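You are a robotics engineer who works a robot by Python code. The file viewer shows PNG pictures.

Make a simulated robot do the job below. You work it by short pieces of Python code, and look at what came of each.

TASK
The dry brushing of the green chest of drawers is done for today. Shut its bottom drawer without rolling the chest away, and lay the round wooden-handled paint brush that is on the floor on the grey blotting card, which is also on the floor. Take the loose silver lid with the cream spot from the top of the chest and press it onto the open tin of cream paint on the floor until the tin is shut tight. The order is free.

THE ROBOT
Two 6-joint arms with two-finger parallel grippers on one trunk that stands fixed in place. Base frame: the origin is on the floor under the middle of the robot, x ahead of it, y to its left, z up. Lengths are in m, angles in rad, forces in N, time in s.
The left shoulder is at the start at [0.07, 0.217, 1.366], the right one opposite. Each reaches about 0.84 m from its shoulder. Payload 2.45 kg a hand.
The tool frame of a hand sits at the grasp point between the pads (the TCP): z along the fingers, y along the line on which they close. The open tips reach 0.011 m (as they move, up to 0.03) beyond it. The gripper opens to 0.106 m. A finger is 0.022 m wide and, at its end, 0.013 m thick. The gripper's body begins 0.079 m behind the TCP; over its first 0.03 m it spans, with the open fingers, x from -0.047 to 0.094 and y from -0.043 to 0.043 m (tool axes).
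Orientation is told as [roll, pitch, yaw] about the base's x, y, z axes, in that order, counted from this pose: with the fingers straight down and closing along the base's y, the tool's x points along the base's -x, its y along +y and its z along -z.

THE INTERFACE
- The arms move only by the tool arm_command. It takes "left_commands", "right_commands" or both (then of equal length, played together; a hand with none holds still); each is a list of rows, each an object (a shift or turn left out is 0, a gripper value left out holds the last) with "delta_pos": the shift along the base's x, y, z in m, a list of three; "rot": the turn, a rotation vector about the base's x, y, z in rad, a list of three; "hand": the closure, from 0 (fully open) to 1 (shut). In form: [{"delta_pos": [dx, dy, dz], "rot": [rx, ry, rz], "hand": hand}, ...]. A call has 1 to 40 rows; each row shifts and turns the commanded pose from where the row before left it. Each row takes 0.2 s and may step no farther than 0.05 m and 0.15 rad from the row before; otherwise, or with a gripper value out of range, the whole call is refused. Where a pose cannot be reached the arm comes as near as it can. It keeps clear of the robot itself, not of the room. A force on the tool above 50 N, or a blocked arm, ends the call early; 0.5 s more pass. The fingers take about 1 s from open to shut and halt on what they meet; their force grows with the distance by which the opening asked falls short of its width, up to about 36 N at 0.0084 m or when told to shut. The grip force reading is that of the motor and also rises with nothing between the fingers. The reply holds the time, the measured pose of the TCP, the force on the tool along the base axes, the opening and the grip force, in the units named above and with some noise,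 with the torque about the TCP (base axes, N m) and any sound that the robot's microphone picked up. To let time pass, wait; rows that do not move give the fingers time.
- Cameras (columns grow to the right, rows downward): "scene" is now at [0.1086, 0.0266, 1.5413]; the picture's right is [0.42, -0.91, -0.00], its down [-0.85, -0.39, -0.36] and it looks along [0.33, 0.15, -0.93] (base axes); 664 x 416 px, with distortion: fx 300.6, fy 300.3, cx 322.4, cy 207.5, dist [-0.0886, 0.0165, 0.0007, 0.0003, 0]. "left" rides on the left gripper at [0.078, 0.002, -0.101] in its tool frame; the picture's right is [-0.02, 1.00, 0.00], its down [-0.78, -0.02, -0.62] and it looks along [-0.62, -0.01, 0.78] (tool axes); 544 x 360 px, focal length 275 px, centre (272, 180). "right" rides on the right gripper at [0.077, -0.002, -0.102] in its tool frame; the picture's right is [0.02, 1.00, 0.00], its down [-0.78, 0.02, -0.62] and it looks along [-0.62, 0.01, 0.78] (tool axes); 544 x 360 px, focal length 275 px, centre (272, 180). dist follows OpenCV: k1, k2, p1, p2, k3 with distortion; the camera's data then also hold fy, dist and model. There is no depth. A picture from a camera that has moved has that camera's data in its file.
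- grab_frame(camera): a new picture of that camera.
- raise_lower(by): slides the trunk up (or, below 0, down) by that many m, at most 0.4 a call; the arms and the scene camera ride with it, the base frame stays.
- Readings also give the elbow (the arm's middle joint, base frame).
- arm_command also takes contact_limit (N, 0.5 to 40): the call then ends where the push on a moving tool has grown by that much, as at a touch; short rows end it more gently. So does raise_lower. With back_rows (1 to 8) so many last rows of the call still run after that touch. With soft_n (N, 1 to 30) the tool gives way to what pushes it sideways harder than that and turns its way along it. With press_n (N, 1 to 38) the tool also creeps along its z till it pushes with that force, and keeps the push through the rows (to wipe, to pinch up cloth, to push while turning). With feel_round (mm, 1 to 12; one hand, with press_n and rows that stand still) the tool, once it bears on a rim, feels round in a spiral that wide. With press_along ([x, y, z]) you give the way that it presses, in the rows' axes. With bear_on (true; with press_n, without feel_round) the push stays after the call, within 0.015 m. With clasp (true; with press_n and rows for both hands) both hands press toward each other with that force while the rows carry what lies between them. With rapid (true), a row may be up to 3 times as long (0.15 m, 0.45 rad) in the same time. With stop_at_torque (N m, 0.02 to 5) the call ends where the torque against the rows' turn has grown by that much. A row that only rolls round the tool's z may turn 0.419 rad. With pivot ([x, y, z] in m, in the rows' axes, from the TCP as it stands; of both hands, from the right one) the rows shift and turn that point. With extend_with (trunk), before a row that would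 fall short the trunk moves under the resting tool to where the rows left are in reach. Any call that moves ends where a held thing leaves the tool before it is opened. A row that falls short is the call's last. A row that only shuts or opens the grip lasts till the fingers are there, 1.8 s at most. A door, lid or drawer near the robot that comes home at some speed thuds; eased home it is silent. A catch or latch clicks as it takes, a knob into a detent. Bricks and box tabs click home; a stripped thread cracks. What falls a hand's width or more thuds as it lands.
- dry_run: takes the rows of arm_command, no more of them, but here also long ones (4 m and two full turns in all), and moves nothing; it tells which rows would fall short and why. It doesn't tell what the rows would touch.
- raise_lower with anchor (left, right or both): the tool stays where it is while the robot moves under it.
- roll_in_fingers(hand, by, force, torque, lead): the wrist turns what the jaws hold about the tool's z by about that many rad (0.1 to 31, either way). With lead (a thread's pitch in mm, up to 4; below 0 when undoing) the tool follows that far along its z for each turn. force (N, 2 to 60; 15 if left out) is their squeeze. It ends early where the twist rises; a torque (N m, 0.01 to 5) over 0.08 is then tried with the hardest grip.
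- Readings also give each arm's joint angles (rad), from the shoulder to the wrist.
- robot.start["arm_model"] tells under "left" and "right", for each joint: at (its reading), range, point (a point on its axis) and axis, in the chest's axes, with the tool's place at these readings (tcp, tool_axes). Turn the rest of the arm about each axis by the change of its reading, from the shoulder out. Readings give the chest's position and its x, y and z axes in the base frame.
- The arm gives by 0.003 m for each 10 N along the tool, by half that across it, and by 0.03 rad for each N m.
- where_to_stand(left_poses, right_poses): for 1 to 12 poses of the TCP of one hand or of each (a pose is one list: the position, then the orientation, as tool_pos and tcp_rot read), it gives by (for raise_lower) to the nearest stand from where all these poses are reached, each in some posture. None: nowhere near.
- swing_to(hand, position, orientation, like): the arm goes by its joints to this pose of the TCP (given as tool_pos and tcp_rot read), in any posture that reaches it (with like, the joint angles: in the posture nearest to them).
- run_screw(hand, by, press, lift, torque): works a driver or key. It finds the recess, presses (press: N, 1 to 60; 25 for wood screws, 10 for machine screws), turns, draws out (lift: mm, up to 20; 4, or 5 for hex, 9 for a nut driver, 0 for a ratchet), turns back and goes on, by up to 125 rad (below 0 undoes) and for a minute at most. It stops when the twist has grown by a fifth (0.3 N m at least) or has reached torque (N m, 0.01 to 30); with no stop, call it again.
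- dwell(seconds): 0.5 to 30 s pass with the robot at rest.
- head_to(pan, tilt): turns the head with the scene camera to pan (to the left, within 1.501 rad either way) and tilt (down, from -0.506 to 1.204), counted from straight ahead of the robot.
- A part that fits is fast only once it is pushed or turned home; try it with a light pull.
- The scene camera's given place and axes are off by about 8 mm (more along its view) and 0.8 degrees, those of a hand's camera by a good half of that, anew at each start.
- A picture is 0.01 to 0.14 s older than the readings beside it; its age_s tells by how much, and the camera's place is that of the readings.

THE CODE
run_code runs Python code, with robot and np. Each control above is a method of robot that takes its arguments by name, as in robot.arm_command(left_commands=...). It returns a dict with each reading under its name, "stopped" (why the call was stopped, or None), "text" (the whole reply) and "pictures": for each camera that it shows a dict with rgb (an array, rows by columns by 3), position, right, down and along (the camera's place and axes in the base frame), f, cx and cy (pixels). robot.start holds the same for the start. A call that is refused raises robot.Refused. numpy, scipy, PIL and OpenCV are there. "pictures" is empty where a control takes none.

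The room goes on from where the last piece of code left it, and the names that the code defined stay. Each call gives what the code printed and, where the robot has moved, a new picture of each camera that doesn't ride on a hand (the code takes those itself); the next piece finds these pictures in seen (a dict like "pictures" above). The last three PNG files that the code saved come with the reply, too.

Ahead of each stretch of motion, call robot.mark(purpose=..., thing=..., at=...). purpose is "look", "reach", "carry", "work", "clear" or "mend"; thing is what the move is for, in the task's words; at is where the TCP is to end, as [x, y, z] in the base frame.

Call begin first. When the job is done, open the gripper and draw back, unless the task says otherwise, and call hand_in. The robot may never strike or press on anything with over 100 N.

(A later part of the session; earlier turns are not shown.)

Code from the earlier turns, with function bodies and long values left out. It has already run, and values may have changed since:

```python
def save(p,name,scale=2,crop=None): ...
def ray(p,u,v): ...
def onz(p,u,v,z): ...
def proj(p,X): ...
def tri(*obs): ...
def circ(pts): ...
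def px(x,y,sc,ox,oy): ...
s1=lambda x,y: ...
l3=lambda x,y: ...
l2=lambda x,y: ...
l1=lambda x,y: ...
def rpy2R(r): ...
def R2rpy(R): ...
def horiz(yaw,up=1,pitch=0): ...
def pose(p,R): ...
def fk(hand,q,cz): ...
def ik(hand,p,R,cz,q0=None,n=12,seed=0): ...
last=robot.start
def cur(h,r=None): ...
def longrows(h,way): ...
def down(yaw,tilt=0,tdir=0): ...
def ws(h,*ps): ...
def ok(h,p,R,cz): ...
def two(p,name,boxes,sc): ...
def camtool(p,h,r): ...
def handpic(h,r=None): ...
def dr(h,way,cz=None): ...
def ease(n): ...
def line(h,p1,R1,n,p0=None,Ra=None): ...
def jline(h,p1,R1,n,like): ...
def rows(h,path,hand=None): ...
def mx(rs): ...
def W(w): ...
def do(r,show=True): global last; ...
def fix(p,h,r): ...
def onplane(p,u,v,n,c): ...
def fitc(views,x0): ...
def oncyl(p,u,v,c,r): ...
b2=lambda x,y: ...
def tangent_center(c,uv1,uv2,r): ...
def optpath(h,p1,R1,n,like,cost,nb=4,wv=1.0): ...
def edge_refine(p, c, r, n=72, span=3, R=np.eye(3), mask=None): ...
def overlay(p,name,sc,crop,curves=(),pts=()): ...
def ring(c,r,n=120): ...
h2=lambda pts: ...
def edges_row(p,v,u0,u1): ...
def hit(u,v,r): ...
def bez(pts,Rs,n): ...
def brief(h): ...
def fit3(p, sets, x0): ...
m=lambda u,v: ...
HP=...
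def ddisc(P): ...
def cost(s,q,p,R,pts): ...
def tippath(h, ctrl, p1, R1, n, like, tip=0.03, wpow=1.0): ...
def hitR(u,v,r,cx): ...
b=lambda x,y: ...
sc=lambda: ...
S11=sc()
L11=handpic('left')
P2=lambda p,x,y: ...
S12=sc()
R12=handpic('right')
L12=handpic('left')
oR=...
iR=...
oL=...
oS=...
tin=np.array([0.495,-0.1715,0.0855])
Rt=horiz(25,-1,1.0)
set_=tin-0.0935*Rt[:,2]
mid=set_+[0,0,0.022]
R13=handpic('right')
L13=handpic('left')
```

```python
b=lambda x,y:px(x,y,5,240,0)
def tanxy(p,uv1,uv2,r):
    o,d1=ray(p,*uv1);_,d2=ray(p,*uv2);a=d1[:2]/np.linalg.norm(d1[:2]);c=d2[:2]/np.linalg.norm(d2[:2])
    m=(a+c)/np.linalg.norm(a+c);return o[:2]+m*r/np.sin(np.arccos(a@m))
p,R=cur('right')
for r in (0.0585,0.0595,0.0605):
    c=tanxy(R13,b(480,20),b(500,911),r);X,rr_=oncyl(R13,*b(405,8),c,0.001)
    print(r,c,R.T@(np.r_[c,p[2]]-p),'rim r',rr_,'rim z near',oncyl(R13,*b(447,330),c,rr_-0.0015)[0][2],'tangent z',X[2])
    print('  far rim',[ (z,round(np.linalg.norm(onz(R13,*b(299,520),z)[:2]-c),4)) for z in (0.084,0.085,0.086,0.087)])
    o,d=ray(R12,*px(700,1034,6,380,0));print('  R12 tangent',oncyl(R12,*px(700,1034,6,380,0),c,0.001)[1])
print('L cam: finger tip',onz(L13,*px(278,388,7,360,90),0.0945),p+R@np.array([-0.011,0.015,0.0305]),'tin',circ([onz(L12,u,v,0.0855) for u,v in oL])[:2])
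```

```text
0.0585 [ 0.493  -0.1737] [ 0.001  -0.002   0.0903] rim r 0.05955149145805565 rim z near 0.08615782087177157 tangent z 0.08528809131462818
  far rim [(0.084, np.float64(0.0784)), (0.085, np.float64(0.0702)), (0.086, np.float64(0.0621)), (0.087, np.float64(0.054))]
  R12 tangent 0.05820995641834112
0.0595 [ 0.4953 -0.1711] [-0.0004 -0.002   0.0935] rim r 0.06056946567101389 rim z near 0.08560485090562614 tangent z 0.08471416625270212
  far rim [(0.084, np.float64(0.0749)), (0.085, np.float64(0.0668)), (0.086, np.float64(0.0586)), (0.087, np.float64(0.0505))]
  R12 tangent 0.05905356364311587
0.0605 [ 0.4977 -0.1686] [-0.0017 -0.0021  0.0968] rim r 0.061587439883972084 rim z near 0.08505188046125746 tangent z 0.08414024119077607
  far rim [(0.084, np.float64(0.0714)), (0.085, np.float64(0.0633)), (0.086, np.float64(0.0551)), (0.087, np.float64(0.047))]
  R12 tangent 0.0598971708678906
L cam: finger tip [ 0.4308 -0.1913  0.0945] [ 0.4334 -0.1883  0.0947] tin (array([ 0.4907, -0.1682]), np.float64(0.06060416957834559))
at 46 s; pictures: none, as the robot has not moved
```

```python
rr=[{'delta_pos':[0,0,-d]} for d in (0.004,0.005,0.005,0.003,0.0015,0.001,0.001,0.0007,0.0006,0.0006)]+[{},{}]
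do(robot.arm_command(right_commands=rr,contact_limit=2.5))
R14=handpic('right');L14=handpic('left');save(R14,'a.png',5,(240,0,460,220));save(L14,'b.png',5,(350,10,495,235))
```

```text
time_s: 48.3
left_tool_pos: [0.2853, 0.0613, 0.2861]
left_tcp_rot: [-1.569, 0.003, -0.005]
left_wrist_force: [0.4, -0.7, -0.5]
left_torque: [0.0, 0.0, -0.04]
left_grip_width: 0.06
left_grip_force: 0.1
left_joint angles: [-0.468, 0.304, 0.0, 1.957, 1.852, -1.464, -0.096]
left_elbow: [-0.0303, 0.3037, 0.348]
right_tool_pos: [0.4099, -0.2105, 0.0882]
right_tcp_rot: [-1.558, -0.003, 2.005]
right_wrist_force: [0.5, -0.5, 0.3]
right_torque: [0.0, 0.0, 0.01]
right_grip_width: 0.0065
right_grip_force: 35.2
right_joint angles: [-0.358, 0.194, 0.0, 1.185, -0.485, 0.866, -1.052]
right_elbow: [-0.0025, -0.2742, 0.3311]
right joints allow a turn about the tool's z of: [4.014, -1.92]
trunk travel left (down, up): [-0.086, 0.854]
chest position: [0.0006, -0.0013, 0.6131]
chest axes: [[1.0, 0.0, -0.0009], [0.0, 1.0, 0.0], [0.0009, 0.0, 1.0]]
head pan, tilt: [0.429, 1.201]
stopped in row 11 (right hand): the force on the tool changed by as much as was asked; the commanded pose now lies on the row's line, as far along as the tool got
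at 48 s; pictures: scene, a.png, b.png
```

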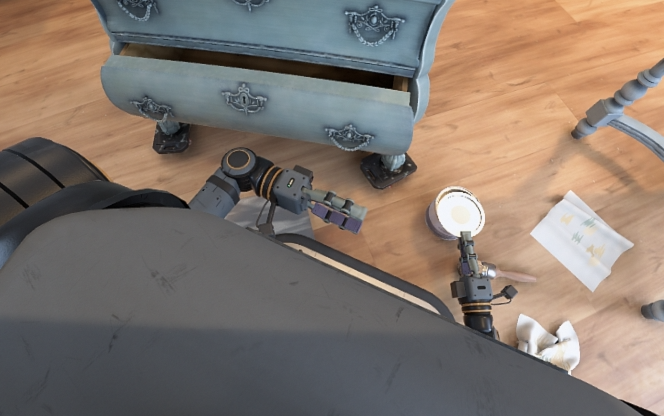

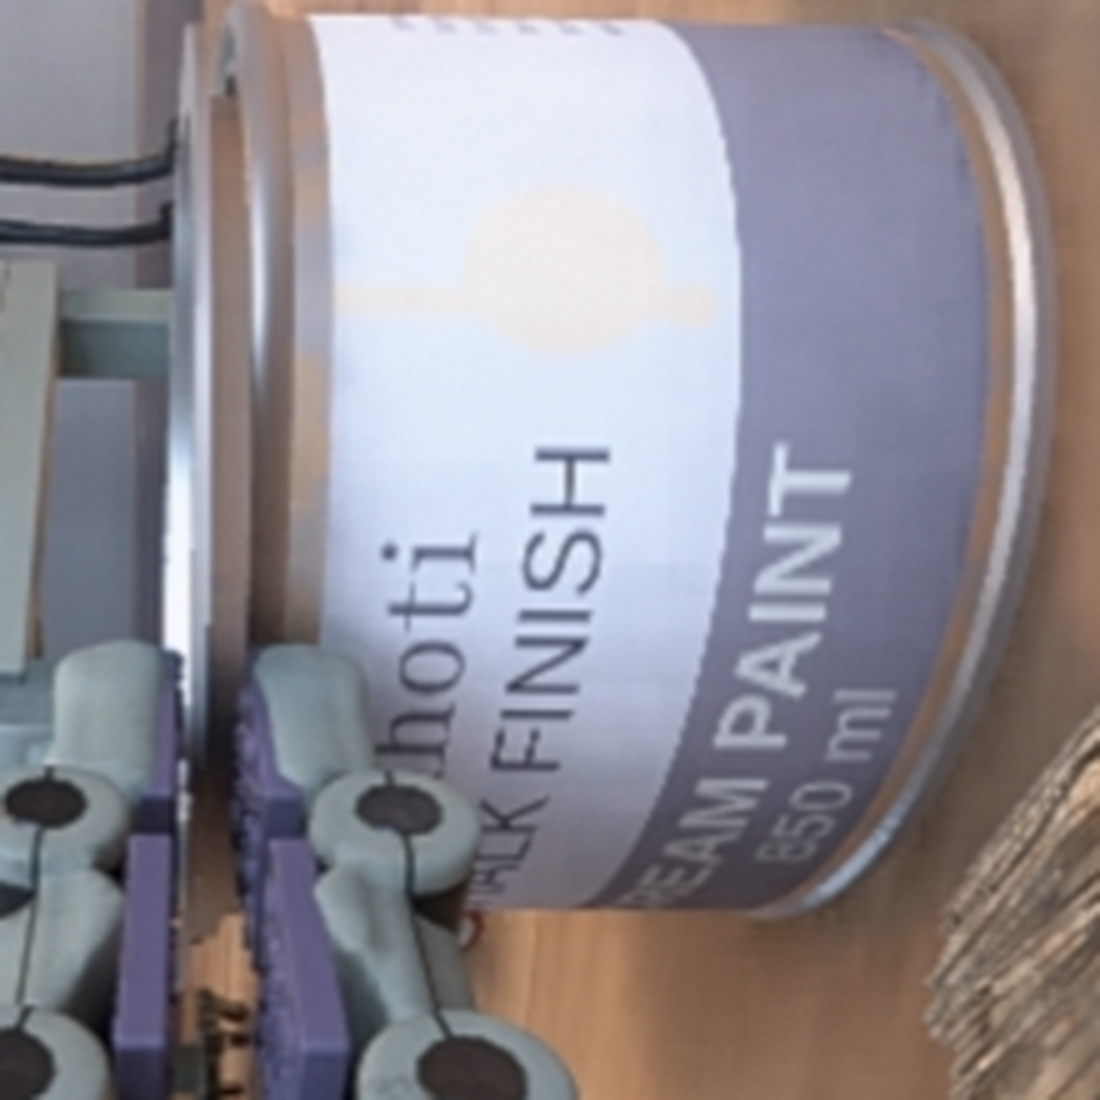

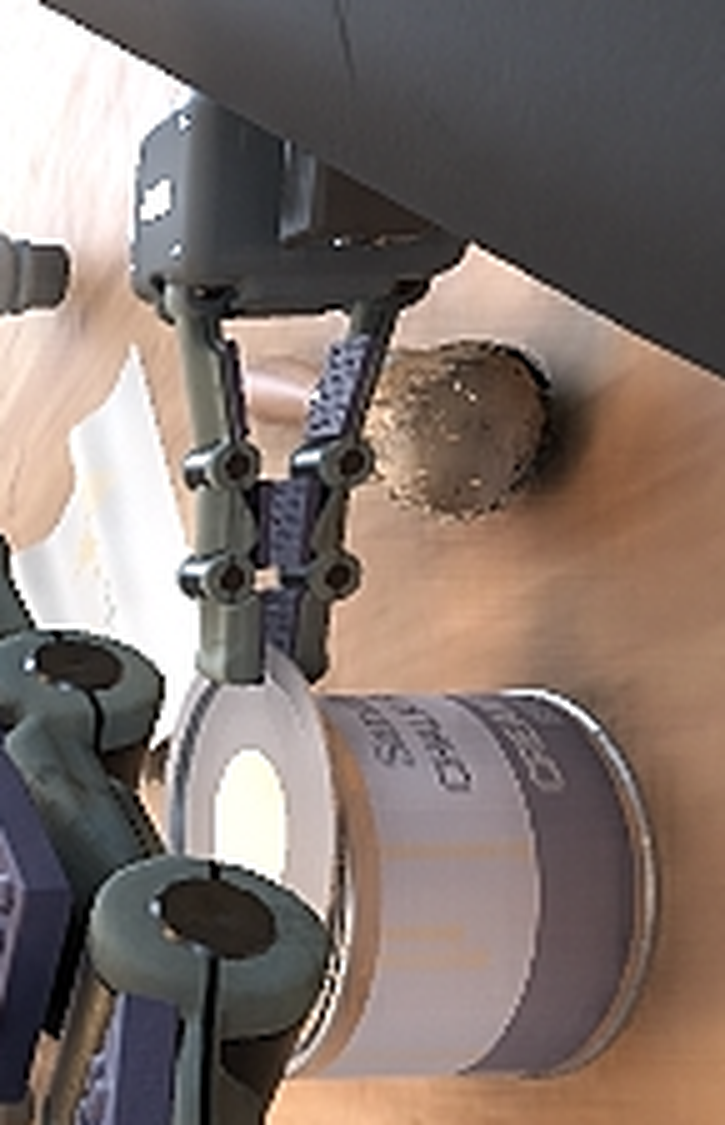

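```python
p,R=cur('right');dirn=np.array([np.cos(np.radians(25)),np.sin(np.radians(25)),0]);back=p-0.019*dirn
robot.mark(purpose='clear',thing='silver lid with the cream spot',at=[float(v) for v in back])
rr=[{'hand':W(0.02)}]+[{'delta_pos':[float(v) for v in -dirn*d]} for d in (0.004,0.006,0.006,0.003)]
do(robot.arm_command(right_commands=rr),False);brief('right');print([l for l in last['text'].split('\n') if 'sound' in l or 'heard' in l])
R15=handpic('right');S15=sc();save(R15,'a.png',5,(240,0,460,220));save(S15,'b.png',10,(415,175,505,265))
```

```text
right [0.3939, -0.2191, 0.0897] [-1.558, -0.003, 2.005] F [0.6, 0.2, 0.7] T [0.01, -0.02, -0.01] w 0.0199 0.0 stop None
[]
at 50 s; pictures: scene, a.png, b.png
```

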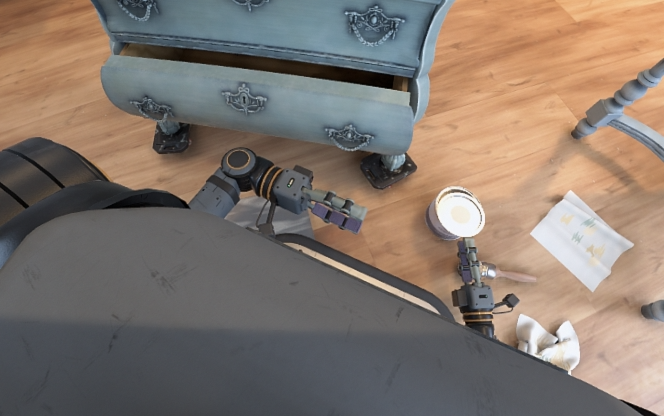

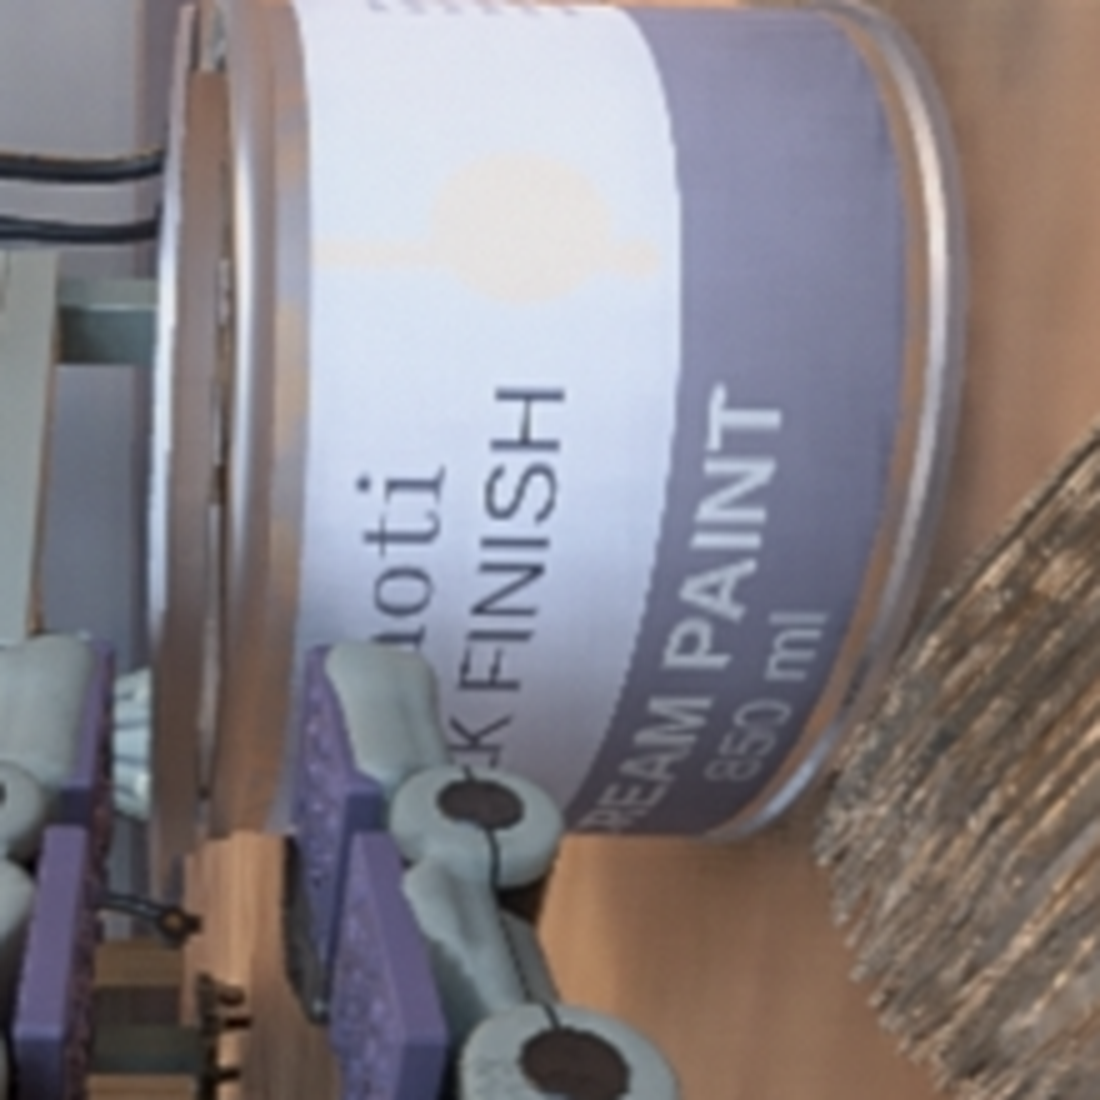

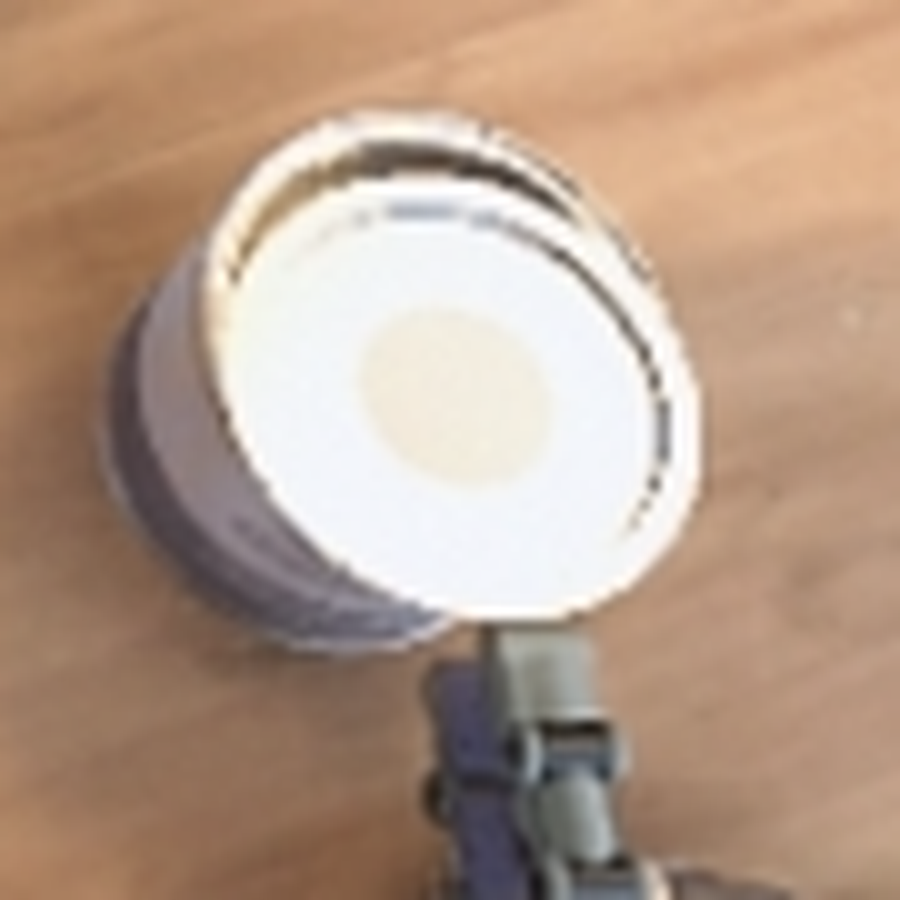

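```python
p,R=cur('right')
cl=tanxy(R15,b(188,3),b(168,905),0.06);print('lid',cl,R.T@(np.r_[cl,p[2]]-p))
cp=tanxy(R15,b(210,70),b(195,853),0.0525);print('plug',cp)
ct=tanxy(R15,b(700,5),b(650,835),0.0595);print('tin',ct,R.T@(np.r_[ct,p[2]]-p))
print('flange top/bot near',oncyl(R15,*b(147,680),cl,0.06)[0],oncyl(R15,*b(166,680),cl,0.06)[0],'plug bottom',oncyl(R15,*b(203,680),cl,0.0525)[0],'rim top',oncyl(R15,*b(222,600),ct,0.059)[0],'bead bottom',oncyl(R15,*b(262,600),ct,0.0605)[0])
```

```text
lid [ 0.4801 -0.1793] [ 0.0001 -0.0012  0.095 ]
plug [ 0.4799 -0.18  ]
tin [ 0.4964 -0.1713] [-0.0002 -0.0014  0.113 ]
flange top/bot near [ 0.427  -0.2071  0.0958] [ 0.427  -0.2071  0.0937] plug bottom [ 0.432  -0.2002  0.0892] rim top [ 0.4444 -0.1994  0.0867] bead bottom [ 0.4434 -0.2007  0.082 ]
at 50 s; pictures: none, as the robot has not moved
```

```python
robot.mark(purpose='work',thing='silver lid with the cream spot',at=[float(v) for v in p+0.023*dirn])
rr=[{'delta_pos':[0,0,0.001],'hand':0.985},{'delta_pos':[float(v) for v in dirn*0.0005]},{'delta_pos':[float(v) for v in dirn*0.0015]}]+[{'delta_pos':[float(v) for v in dirn*d]} for d in (0.003,0.003,0.003,0.003,0.0025,0.002,0.0015,0.001,0.001,0.0006,0.0005)]
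do(robot.arm_command(right_commands=rr,contact_limit=3.0))
R16=handpic('right');S16=sc();save(R16,'a.png',5,(240,0,460,220));save(S16,'b.png',10,(415,175,505,265))
```

```text
time_s: 53.2
left_tool_pos: [0.2853, 0.0615, 0.2861]
left_tcp_rot: [-1.569, 0.003, -0.005]
left_wrist_force: [-1.2, -0.3, 0.8]
left_torque: [-0.01, 0.0, -0.03]
left_grip_width: 0.06
left_grip_force: 0.0
left_joint angles: [-0.468, 0.305, 0.0, 1.957, 1.854, -1.463, -0.096]
left_elbow: [-0.0303, 0.3037, 0.348]
right_tool_pos: [0.4108, -0.2107, 0.0881]
right_tcp_rot: [-1.555, -0.002, 2.006]
right_wrist_force: [-0.5, -0.5, 0.2]
right_torque: [0.0, 0.01, -0.02]
right_grip_width: 0.0
right_grip_force: 29.8
right_joint angles: [-0.36, 0.194, 0.0, 1.19, -0.487, 0.862, -1.049]
right_elbow: [-0.006, -0.2709, 0.3287]
right joints allow a turn about the tool's z of: [4.014, -1.92]
trunk travel left (down, up): [-0.086, 0.854]
chest position: [0.0006, -0.0013, 0.6132]
chest axes: [[1.0, 0.0001, -0.0009], [-0.0001, 1.0, 0.0], [0.0009, 0.0, 1.0]]
head pan, tilt: [0.429, 1.201]
stopped in row 12 (right hand): the force on the tool changed by as much as was asked; the commanded pose now lies on the row's line, as far along as the tool got
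at 53 s; pictures: scene, a.png, b.png
```

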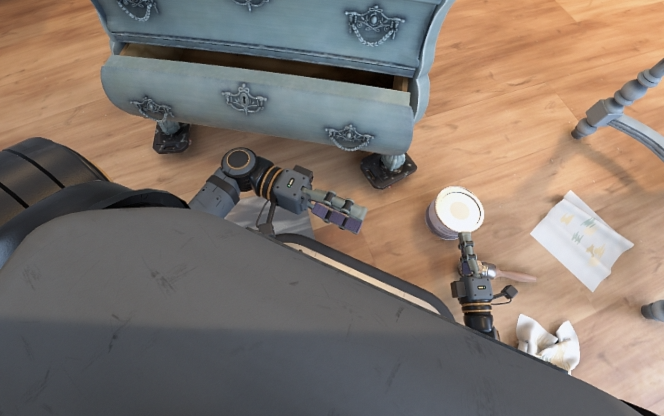

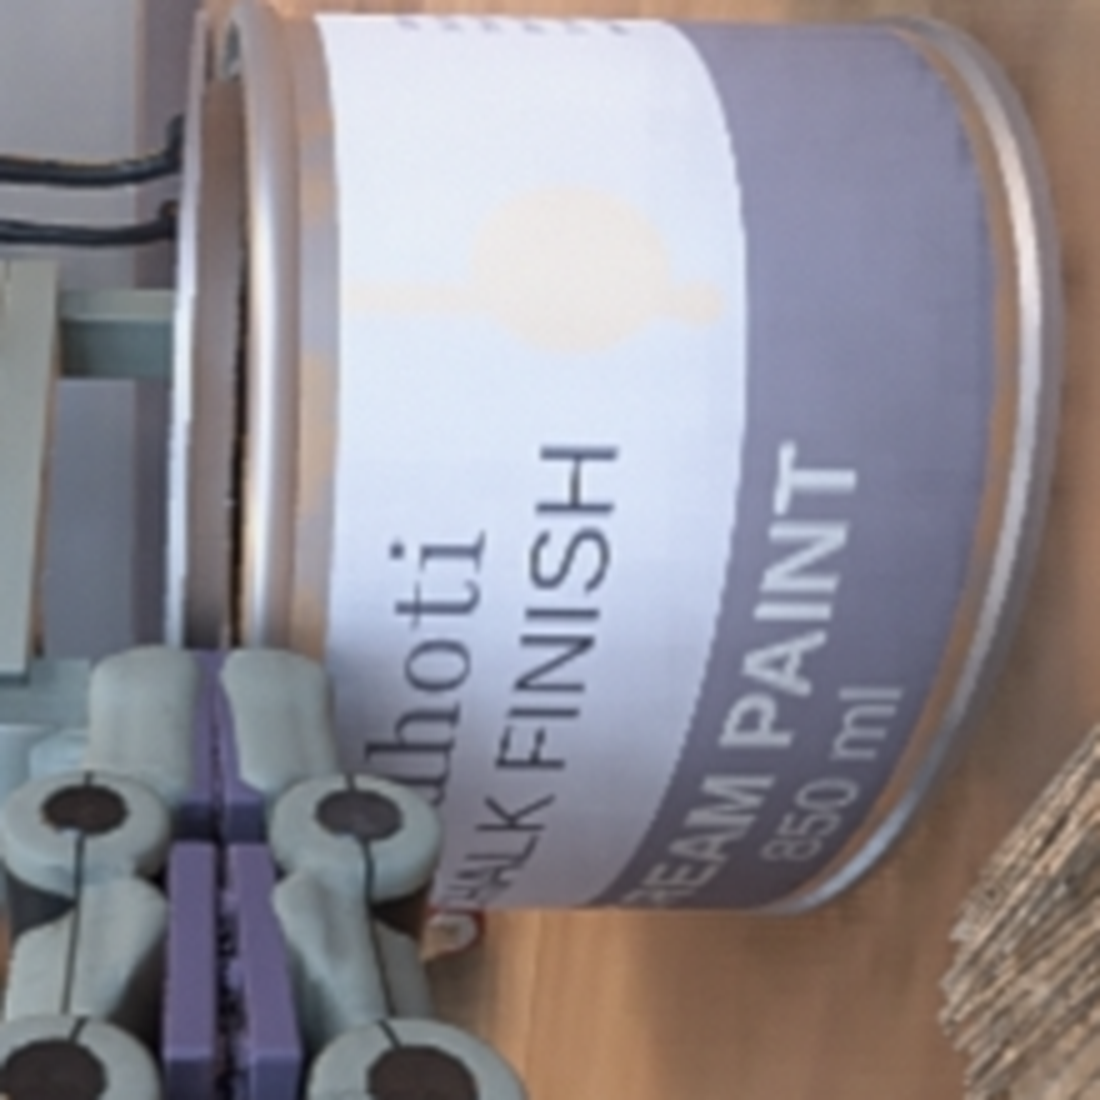

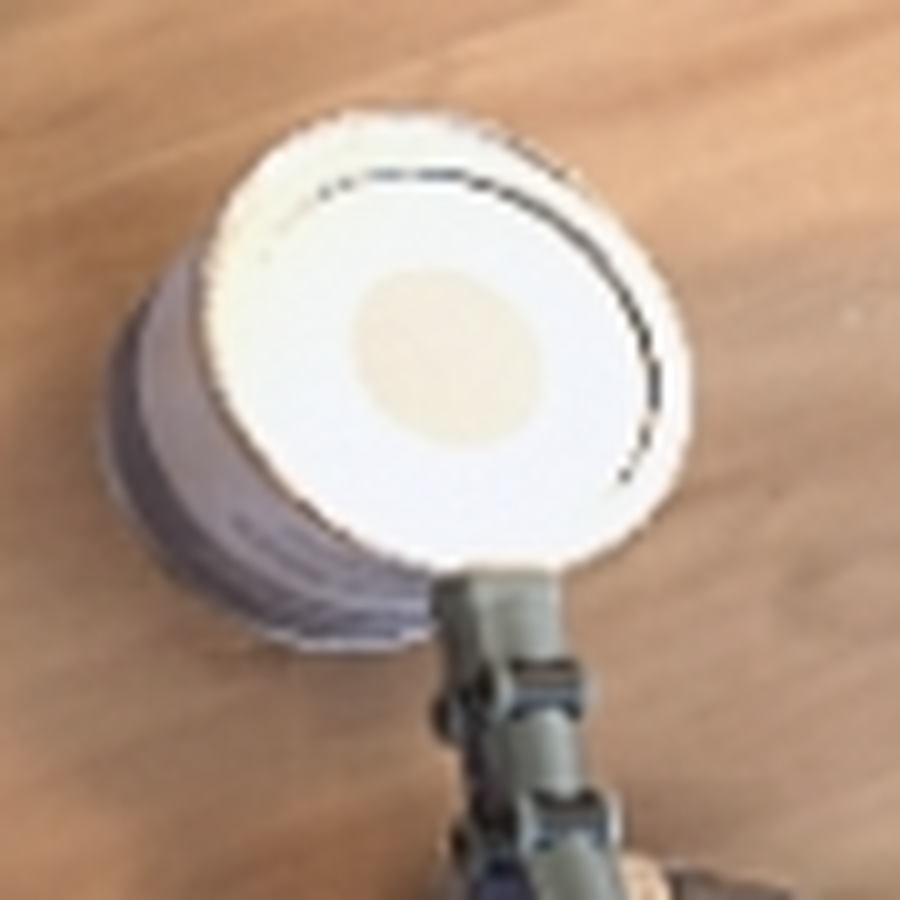

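```python
s=lambda x,y:px(x,y,10,415,175)
a15=onz(S15,*s(456,398),0.091);a16=onz(S16,*s(447,358),0.0905);print(a15,a16,(a16-a15)@dirn,np.cross(dirn,a16-a15)[2])
p,R=cur('right')
ct=tanxy(R16,b(320,14),b(500,909),0.0595);print('tin',ct,R.T@(np.r_[ct,p[2]]-p))
cl2=cl+(a16-a15)[:2];print('lid',cl2,R.T@(np.r_[cl2,p[2]]-p))
print('tangent check',oncyl(R16,*b(200,11),cl2,0.001),oncyl(R16,*b(222,80),cl2,0.001))
for y,x in ((620,166),(400,171),(200,178)): print('flange top',oncyl(R16,*b(x,y),cl2,0.06)[0])
L16=handpic('left');save(L16,'a.png',12,(375,120,445,210));save(R16,'b.png',14,(255,95,315,150))
```

```text
[ 0.4787 -0.1849  0.091 ] [ 0.4886 -0.1801  0.0905] 0.011025527063513672 0.0002223143825292066
tin [ 0.4959 -0.171 ] [-0.0002 -0.0015  0.0939]
lid [ 0.49   -0.1744] [ 0.0005 -0.0014  0.0871]
tangent check (array([ 0.5202, -0.2258,  0.0881]), np.float64(0.059607765217842626)) (array([ 0.5183, -0.2188,  0.0851]), np.float64(0.052636367882770735))
flange top [ 0.4425 -0.211   0.0924]
flange top [ 0.4581 -0.2252  0.0921]
flange top [ 0.477  -0.233   0.0914]
at 53 s; pictures: a.png, b.png
```

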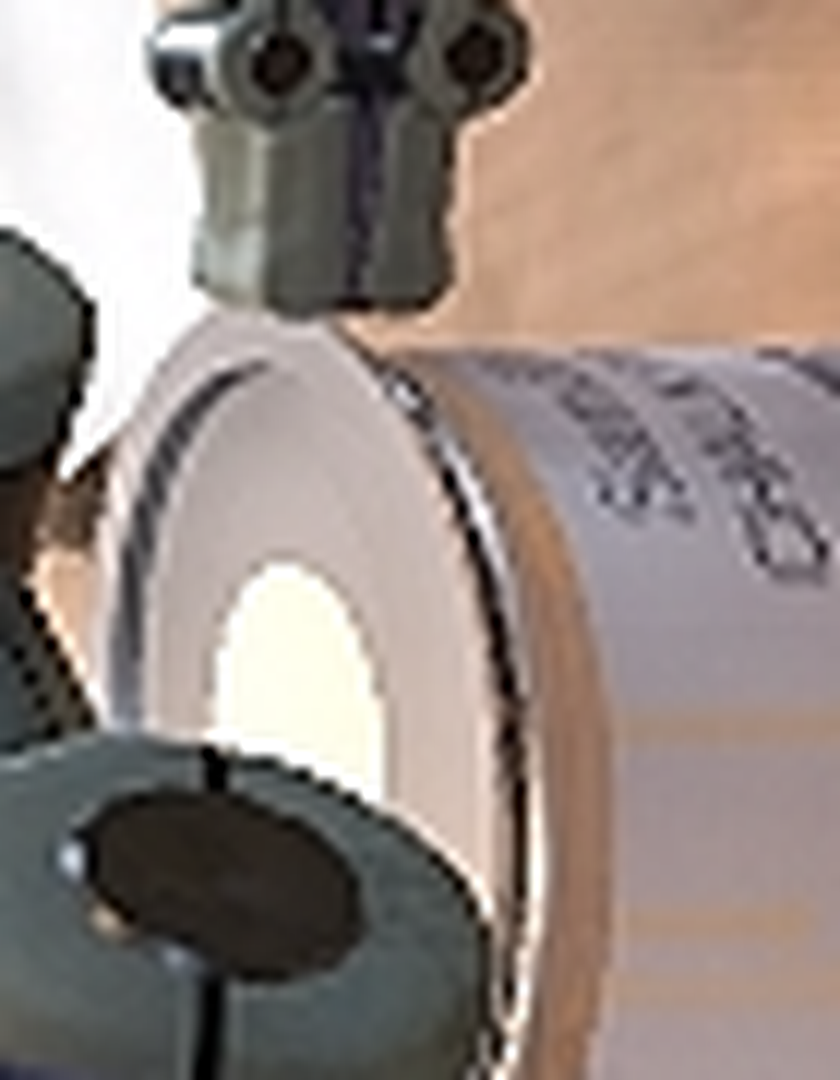

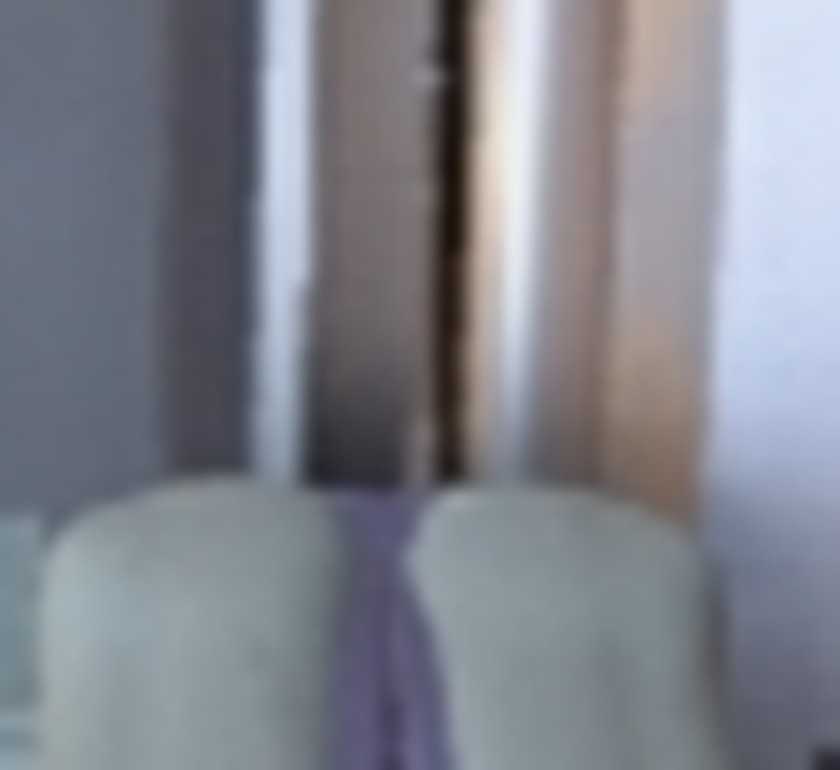

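```python
rr=[{'delta_pos':[float(v) for v in dirn*d+[0,0,-dz]]} for d,dz in ((0.0008,0.0005),(0.0008,0.0006),(0.0008,0.0006),(0.0008,0.0003),(0.0008,0),(0.0007,0),(0.0006,0),(0.0005,0))]
do(robot.arm_command(right_commands=rr,contact_limit=5.0),False);brief('right');print(last['text'].split('head pan')[1])
R17=handpic('right');S17=sc();L17=handpic('left');save(R17,'a.png',5,(240,0,460,220));save(S17,'b.png',10,(415,175,505,265));save(L17,'c.png',12,(375,120,445,210))
```

```text
right [0.4163, -0.2085, 0.0875] [-1.556, -0.001, 2.005] F [0.4, -0.8, 0.4] T [-0.03, -0.01, -0.02] w 0.0 29.8 stop None
, tilt: [0.429, 1.201]
at 55 s; pictures: scene, a.png, b.png, c.png
```

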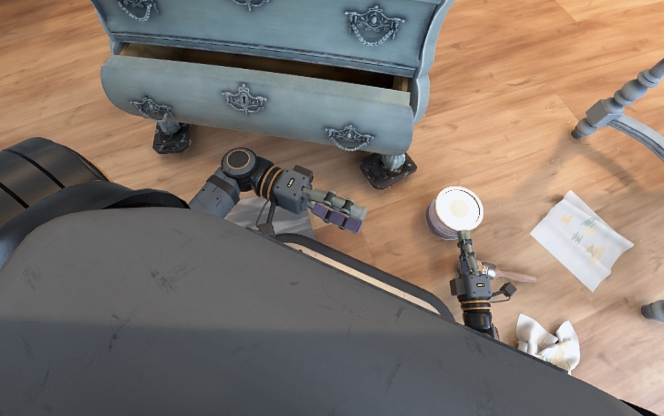

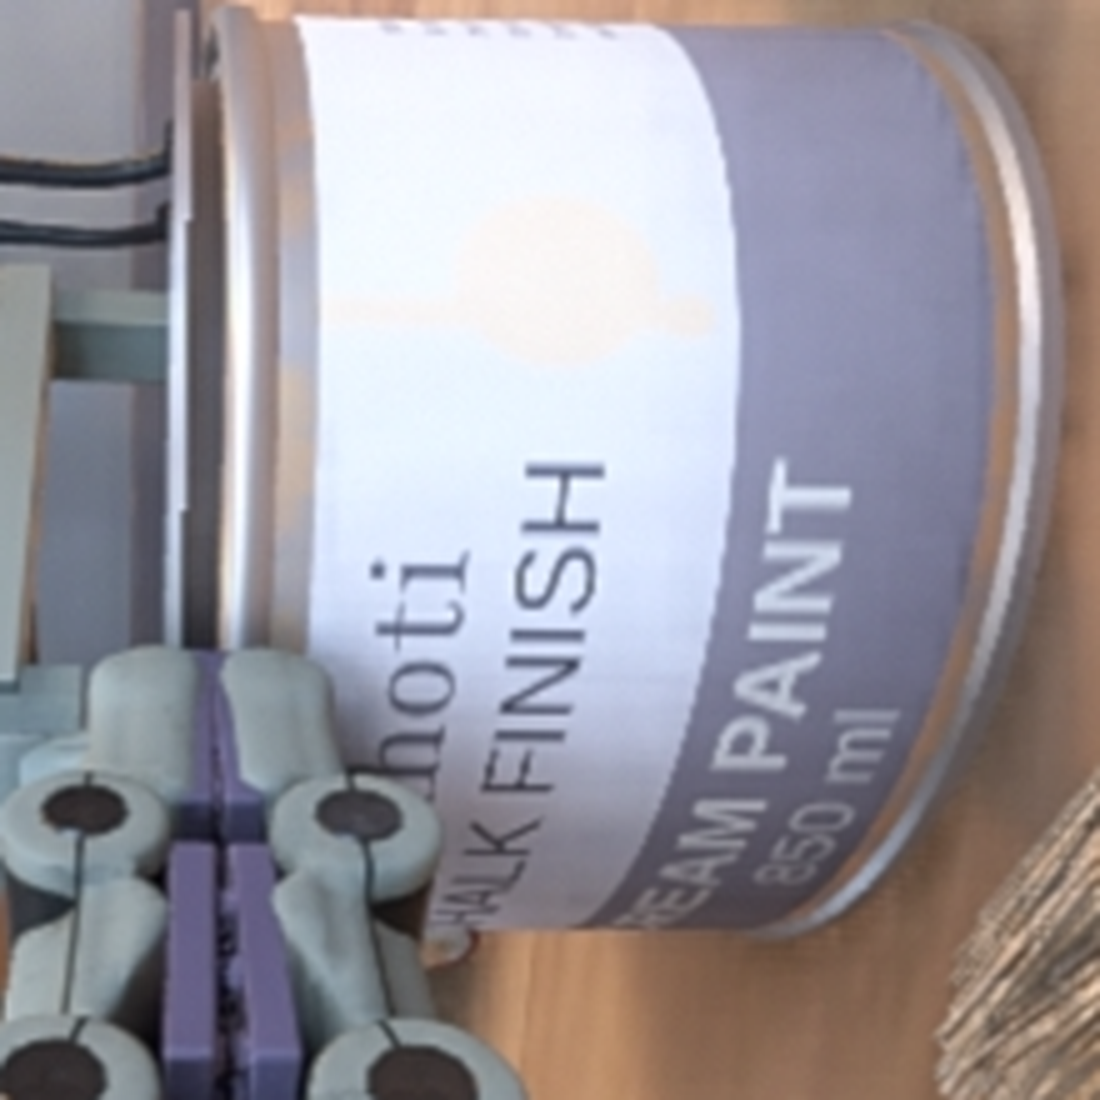

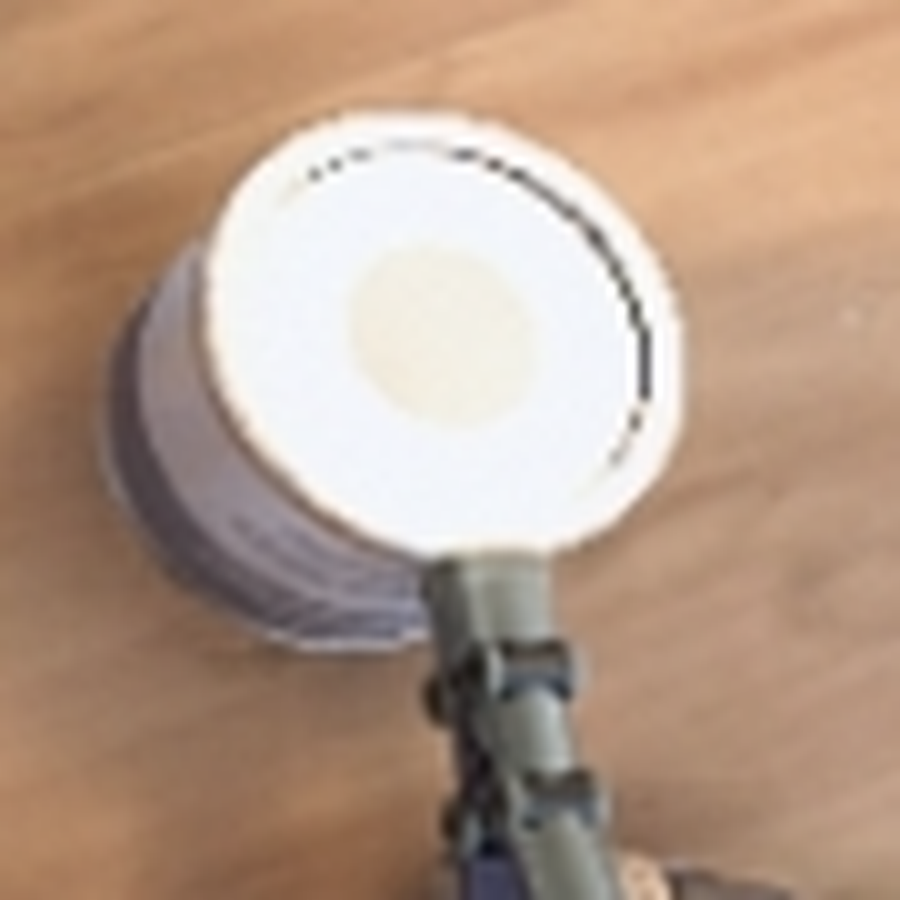

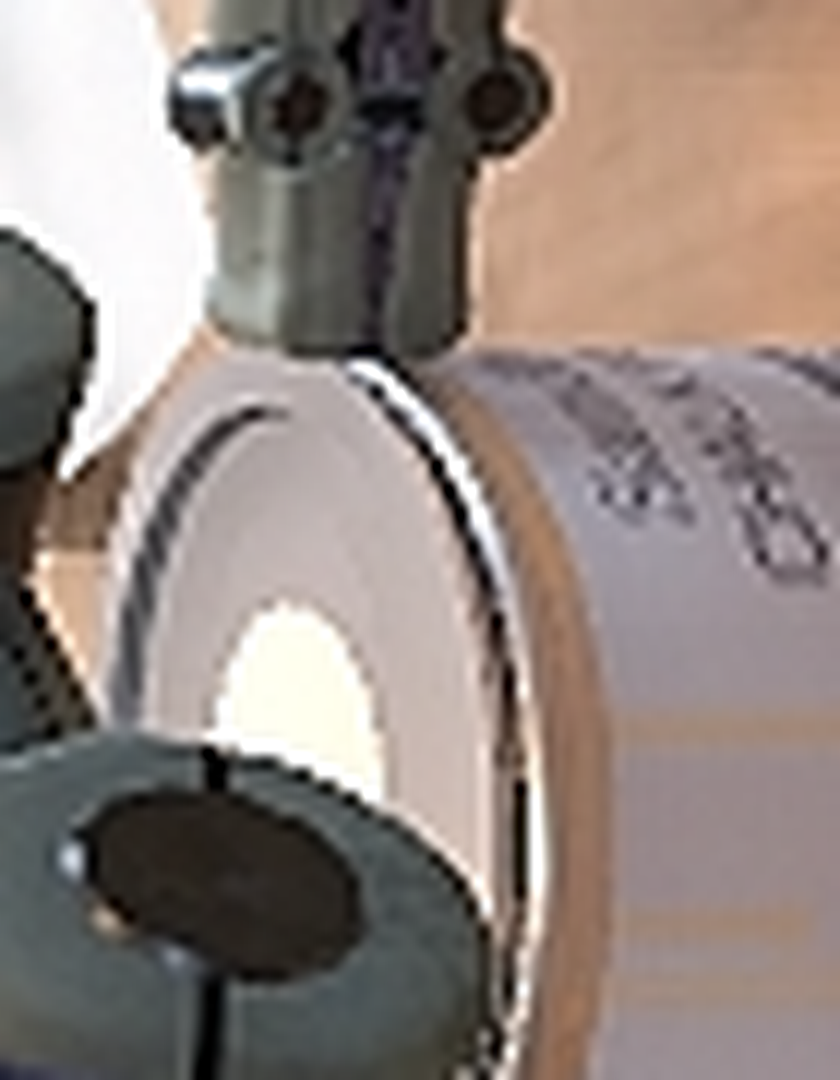

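```python
p,R=cur('right')
ct=tanxy(R17,b(300,17),b(500,928),0.0595);print('tin',ct,R.T@(np.r_[ct,p[2]]-p))
print('tangents',oncyl(R17,*b(184,8),ct,0.001),oncyl(R17,*b(228,5),ct,0.001),oncyl(R17,*b(205,80),ct,0.001))
for y,x in ((620,164),(400,168),(200,172)): print('flange top',oncyl(R17,*b(x,y),ct,0.06)[0][2])
print('rim top',oncyl(R17,*b(223,400),ct,0.059)[0][2])
top=np.array([ct[0],ct[1],0.134]);lidH=np.array([ct[0],ct[1],0.089])
t0=p+0.03*R[:,2]
pr,qs=tippath('right',[t0-0.03*dirn+[0,0,0.012],[0.45,-0.235,0.15],[0.4955,-0.19,0.145]],top,down(0),24,[0.3,-0.12,0,1.3,-0.1,-1.6,0])
for (p_,R_),q in zip(pr,qs): print(p_+0.03*R_[:,2],ddisc(p_+(HP*[1,0.55,1])@R_.T).min().round(3),(p_+HP@R_.T)[:,2].min().round(3),q.round(2))
rr=rows('right',pr);print(mx(rr),robot.dry_run(right_commands=rr+[{'delta_pos':[0,0,-0.03]}])['text'])
```

```text
tin [ 0.4975 -0.1708] [-0.0001 -0.0013  0.0895]
tangents (array([ 0.5279, -0.2227,  0.0895]), np.float64(0.060164466943373525)) (array([ 0.528 , -0.2231,  0.0843]), np.float64(0.060553429824857244)) (array([ 0.5259, -0.2153,  0.0867]), np.float64(0.05280703295924955))
flange top 0.09194771434728874
flange top 0.09180827776483512
flange top 0.09148186548468855
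rim top 0.08626532585163187
right ik 0.0 [ 0.26 -0.13  0.    1.45 -0.12 -1.71  0.02]
[ 0.4417 -0.1968  0.088 ] 0.002 0.048 [-0.37  0.18  0.    1.21 -0.49  0.82 -1.03]
[ 0.4396 -0.1981  0.0895] 0.004 0.051 [-0.4   0.18  0.    1.27 -0.48  0.76 -1.01]
[ 0.4375 -0.1998  0.0916] 0.007 0.055 [-0.44  0.17  0.    1.34 -0.47  0.68 -0.97]
[ 0.4358 -0.2018  0.0944] 0.009 0.06 [-0.49  0.16  0.    1.42 -0.45  0.59 -0.94]
[ 0.4348 -0.2041  0.0979] 0.012 0.067 [-0.53  0.14  0.    1.5  -0.44  0.49 -0.9 ]
[ 0.4347 -0.2063  0.1021] 0.014 0.074 [-0.56  0.11  0.    1.59 -0.42  0.38 -0.85]
[ 0.4356 -0.2085  0.1067] 0.014 0.082 [-0.59  0.08  0.    1.67 -0.41  0.26 -0.8 ]
[ 0.4376 -0.2104  0.1117] 0.015 0.09 [-0.61  0.03  0.    1.74 -0.39  0.13 -0.75]
[ 0.4407 -0.2117  0.1167] 0.017 0.097 [-0.62 -0.03  0.    1.81 -0.37 -0.   -0.69]
[ 0.4449 -0.2122  0.1215] 0.02 0.103 [-0.61 -0.09  0.    1.87 -0.35 -0.14 -0.63]
[ 0.4499 -0.2119  0.1257] 0.025 0.11 [-0.59 -0.14  0.    1.93 -0.33 -0.28 -0.58]
[ 0.4555 -0.2107  0.1292] 0.03 0.116 [-0.56 -0.18  0.    1.97 -0.31 -0.42 -0.52]
[ 0.4615 -0.2085  0.1317] 0.034 0.121 [-0.52 -0.2   0.    1.99 -0.29 -0.56 -0.46]
[ 0.4676 -0.2055  0.133 ] 0.036 0.124 [-0.46 -0.21  0.    2.01 -0.27 -0.7  -0.4 ]
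[ 0.4736 -0.2017  0.1332] 0.037 0.126 [-0.4  -0.21  0.    2.01 -0.25 -0.84 -0.34]
[ 0.4791 -0.1975  0.1321] 0.037 0.127 [-0.33 -0.21  0.    1.99 -0.23 -0.97 -0.29]
[ 0.484 -0.193  0.13 ] 0.036 0.126 [-0.26 -0.19  0.    1.96 -0.21 -1.1  -0.24]
[ 0.4881 -0.1885  0.1269] 0.033 0.124 [-0.18 -0.18  0.    1.92 -0.19 -1.22 -0.19]
[ 0.4915 -0.1842  0.1231] 0.03 0.122 [-0.11 -0.17  0.    1.86 -0.18 -1.33 -0.14]
[ 0.494  -0.1803  0.1189] 0.026 0.118 [-0.03 -0.16  0.    1.8  -0.16 -1.43 -0.1 ]
[ 0.4957 -0.177   0.1146] 0.022 0.114 [ 0.05 -0.15  0.    1.72 -0.15 -1.52 -0.06]
[ 0.4967 -0.1743  0.1105] 0.018 0.11 [ 0.13 -0.14  0.    1.63 -0.14 -1.6  -0.03]
[ 0.4973 -0.1722  0.1069] 0.015 0.107 [ 0.2  -0.13  0.    1.54 -0.13 -1.66 -0.  ]
[ 0.4975 -0.1708  0.104 ] 0.012 0.104 [ 0.26 -0.13  0.    1.45 -0.12 -1.71  0.02]
(np.float64(0.00889238017818702), np.float64(0.16140892949399)) right hand would fall short: row 7, 8, 9, 10, 11, 12, 13, 14, 15, 16, 17, 18, 19, 20, 21, 22, 23, 24, 25 (row 7: the arm would meet the robot's body; short by 0.008 m and 0.157 rad; another posture of the arm reaches the last pose; with extend_with the robot looks for a place from which the rows are in reach)
at 55 s; pictures: scene
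```

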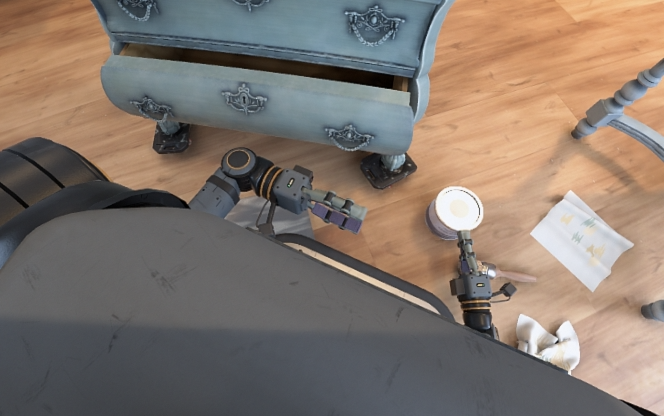

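```python
top=np.array([0.4965,-0.171,0.134]);good=None
for c2,c3 in (([0.46,-0.27,0.145],[0.50,-0.21,0.14]),([0.47,-0.30,0.145],[0.505,-0.215,0.14]),([0.49,-0.33,0.145],[0.51,-0.22,0.14])):
    pr,qs=tippath('right',[t0-0.028*dirn+[0.004,-0.01,0.012],c2,c3],top,down(0),27,[0.3,-0.12,0,1.3,-0.1,-1.6,0])
    rr=rows('right',pr);t=robot.dry_run(right_commands=rr+[{'delta_pos':[0,0,-0.03]}])['text']
    print([float(ddisc(p_+(HP*[1,0.55,1])@R_.T).min().round(3)) for p_,R_ in pr],min(q[1] for q in qs),mx(rr),t)
    if t.startswith('every') and mx(rr)[1]<0.15: good=rr;break
if good:
    robot.mark(purpose='reach',thing='silver lid with the cream spot',at=[float(v) for v in top])
    do(robot.arm_command(right_commands=good),False);brief('right');print(last['right_joint angles'])
    R18=handpic('right');L18=handpic('left');overlay(R18,'a.png',2,(0,0,544,360),[(ring([0.4965,-0.171,0.092],0.06),(255,0,0))]);save(L18,'c.png',12,(375,120,445,210))
```

```text
right ik 0.0 [ 0.25 -0.13  0.    1.46 -0.12 -1.71  0.02]
[0.001, 0.003, 0.006, 0.008, 0.011, 0.014, 0.016, 0.017, 0.018, 0.019, 0.02, 0.022, 0.025, 0.027, 0.03, 0.032, 0.033, 0.033, 0.032, 0.031, 0.029, 0.026, 0.023, 0.02, 0.017, 0.014, 0.012] -0.14659541128200632 (np.float64(0.007622801802108725), np.float64(0.13459119881522855)) right hand would fall short: row 9, 10, 11, 12, 13, 14, 15, 16, 17, 18, 19, 20, 21, 22, 23, 24, 25, 26, 27, 28 (row 9: the arm would meet the robot's body; short by 0.006 m and 0.122 rad; another posture of the arm reaches the last pose; with extend_with the robot looks for a place from which the rows are in reach)
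right ik 0.0 [ 0.25 -0.13  0.    1.46 -0.12 -1.71  0.02]
[0.001, 0.003, 0.006, 0.008, 0.012, 0.015, 0.017, 0.019, 0.021, 0.023, 0.025, 0.026, 0.027, 0.029, 0.03, 0.032, 0.033, 0.033, 0.032, 0.031, 0.028, 0.026, 0.023, 0.02, 0.017, 0.014, 0.012] -0.1320129889790763 (np.float64(0.008356218944898634), np.float64(0.13169309739273188)) right hand would fall short: row 10, 11, 12, 13, 14, 15, 16, 17, 18, 19, 20, 21, 22, 23, 24, 25, 26, 27 (row 10: the arm would meet the robot's body; short by 0.007 m and 0.122 rad; another posture of the arm reaches the last pose; with extend_with the robot looks for a place from which the rows are in reach)
right ik 0.0 [ 0.25 -0.13  0.    1.46 -0.12 -1.71  0.02]
[0.001, 0.003, 0.006, 0.008, 0.012, 0.015, 0.018, 0.021, 0.024, 0.026, 0.029, 0.031, 0.032, 0.032, 0.032, 0.032, 0.032, 0.032, 0.032, 0.03, 0.028, 0.026, 0.023, 0.02, 0.017, 0.014, 0.012] -0.12754111289102926 (np.float64(0.009169141692004557), np.float64(0.13069962217252976)) right hand would fall short: row 11, 12, 13, 14, 15, 16, 17, 18, 19, 20, 21, 22, 23, 24, 25, 26, 27, 28 (row 11: the arm would meet the robot's body; short by 0.006 m and 0.07 rad; another posture of the arm reaches the last pose; with extend_with the robot looks for a place from which the rows are in reach)
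at 55 s; pictures: scene
```

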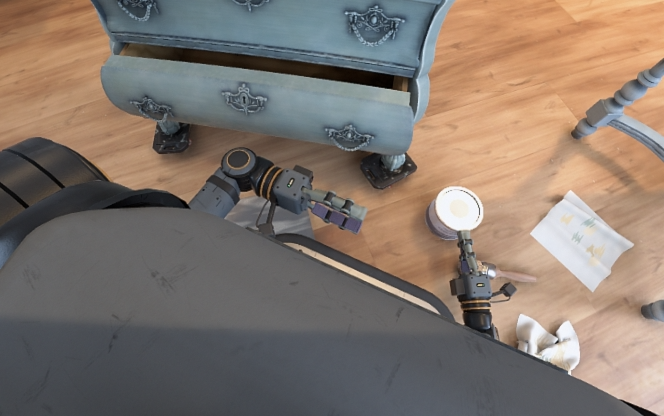

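```python
off=cur('right')[0]-fk('right',last['right_joint angles'],last['chest position'][2])[0]
for k in (9,10,11): print([a.round(3) for a in fk('right',qs[k],0.613)[2][3:6]],qs[k].round(2))
cands=[([0.50,-0.36,0.15],[0.53,-0.25,0.15]),([0.51,-0.39,0.16],[0.53,-0.26,0.16]),([0.52,-0.40,0.17],[0.54,-0.30,0.17]),([0.54,-0.44,0.18],[0.55,-0.32,0.17])]
good=None
for c2,c3 in cands:
    pr,qs=tippath('right',[t0-0.024*dirn+[0.01,-0.025,0.012],c2,c3],top,down(0),26,[0.3,-0.12,0,1.3,-0.1,-1.6,0])
    rr=rows('right',pr);t=robot.dry_run(right_commands=rr+[{'delta_pos':[0,0,-0.03]}])['text']
    print([float(ddisc(p_+(HP*[1,0.55,1])@R_.T).min().round(3)) for p_,R_ in pr],mx(rr),t[:200])
    if t.startswith('every') and mx(rr)[1]<0.15: good=rr;break
if good:
    robot.mark(purpose='reach',thing='silver lid with the cream spot',at=[float(v) for v in top])
    do(robot.arm_command(right_commands=good),False);brief('right');print(last['right_joint angles'])
    R18=handpic('right');L18=handpic('left');overlay(R18,'a.png',2,(0,0,544,360),[(ring([0.4965,-0.171,0.092],0.06),(255,0,0))]);save(L18,'c.png',12,(375,120,445,210))
```

```text
[array([-0.063, -0.259,  0.349]), array([ 0.022, -0.26 ,  0.284]), array([ 0.226, -0.254,  0.203])] [-0.57  0.14  0.    1.76 -0.37  0.01 -0.7 ]
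[array([-0.061, -0.252,  0.347]), array([ 0.027, -0.252,  0.287]), array([ 0.235, -0.246,  0.218])] [-0.56  0.12  0.    1.81 -0.35 -0.11 -0.65]
[array([-0.057, -0.243,  0.344]), array([ 0.035, -0.243,  0.289]), array([ 0.247, -0.237,  0.234])] [-0.54  0.09  0.    1.86 -0.34 -0.23 -0.6 ]
right ik 0.0 [ 0.25 -0.13  0.    1.46 -0.12 -1.71  0.02]
[0.001, 0.003, 0.006, 0.009, 0.014, 0.019, 0.024, 0.029, 0.035, 0.04, 0.045, 0.048, 0.049, 0.049, 0.047, 0.044, 0.04, 0.037, 0.035, 0.033, 0.03, 0.026, 0.022, 0.018, 0.015, 0.012] (np.float64(0.011421699919249831), np.float64(0.13788874420911837)) every row is in reach
right [0.4967, -0.1717, 0.1335] [-0.004, -0.001, 0.004] F [0.1, -1.3, -0.1] T [0.02, -0.03, 0.03] w 0.0 29.7 stop None
[0.253, -0.126, 0.0, 1.459, -0.124, -1.709, 0.01]
at 61 s; pictures: scene, a.png, c.png
```

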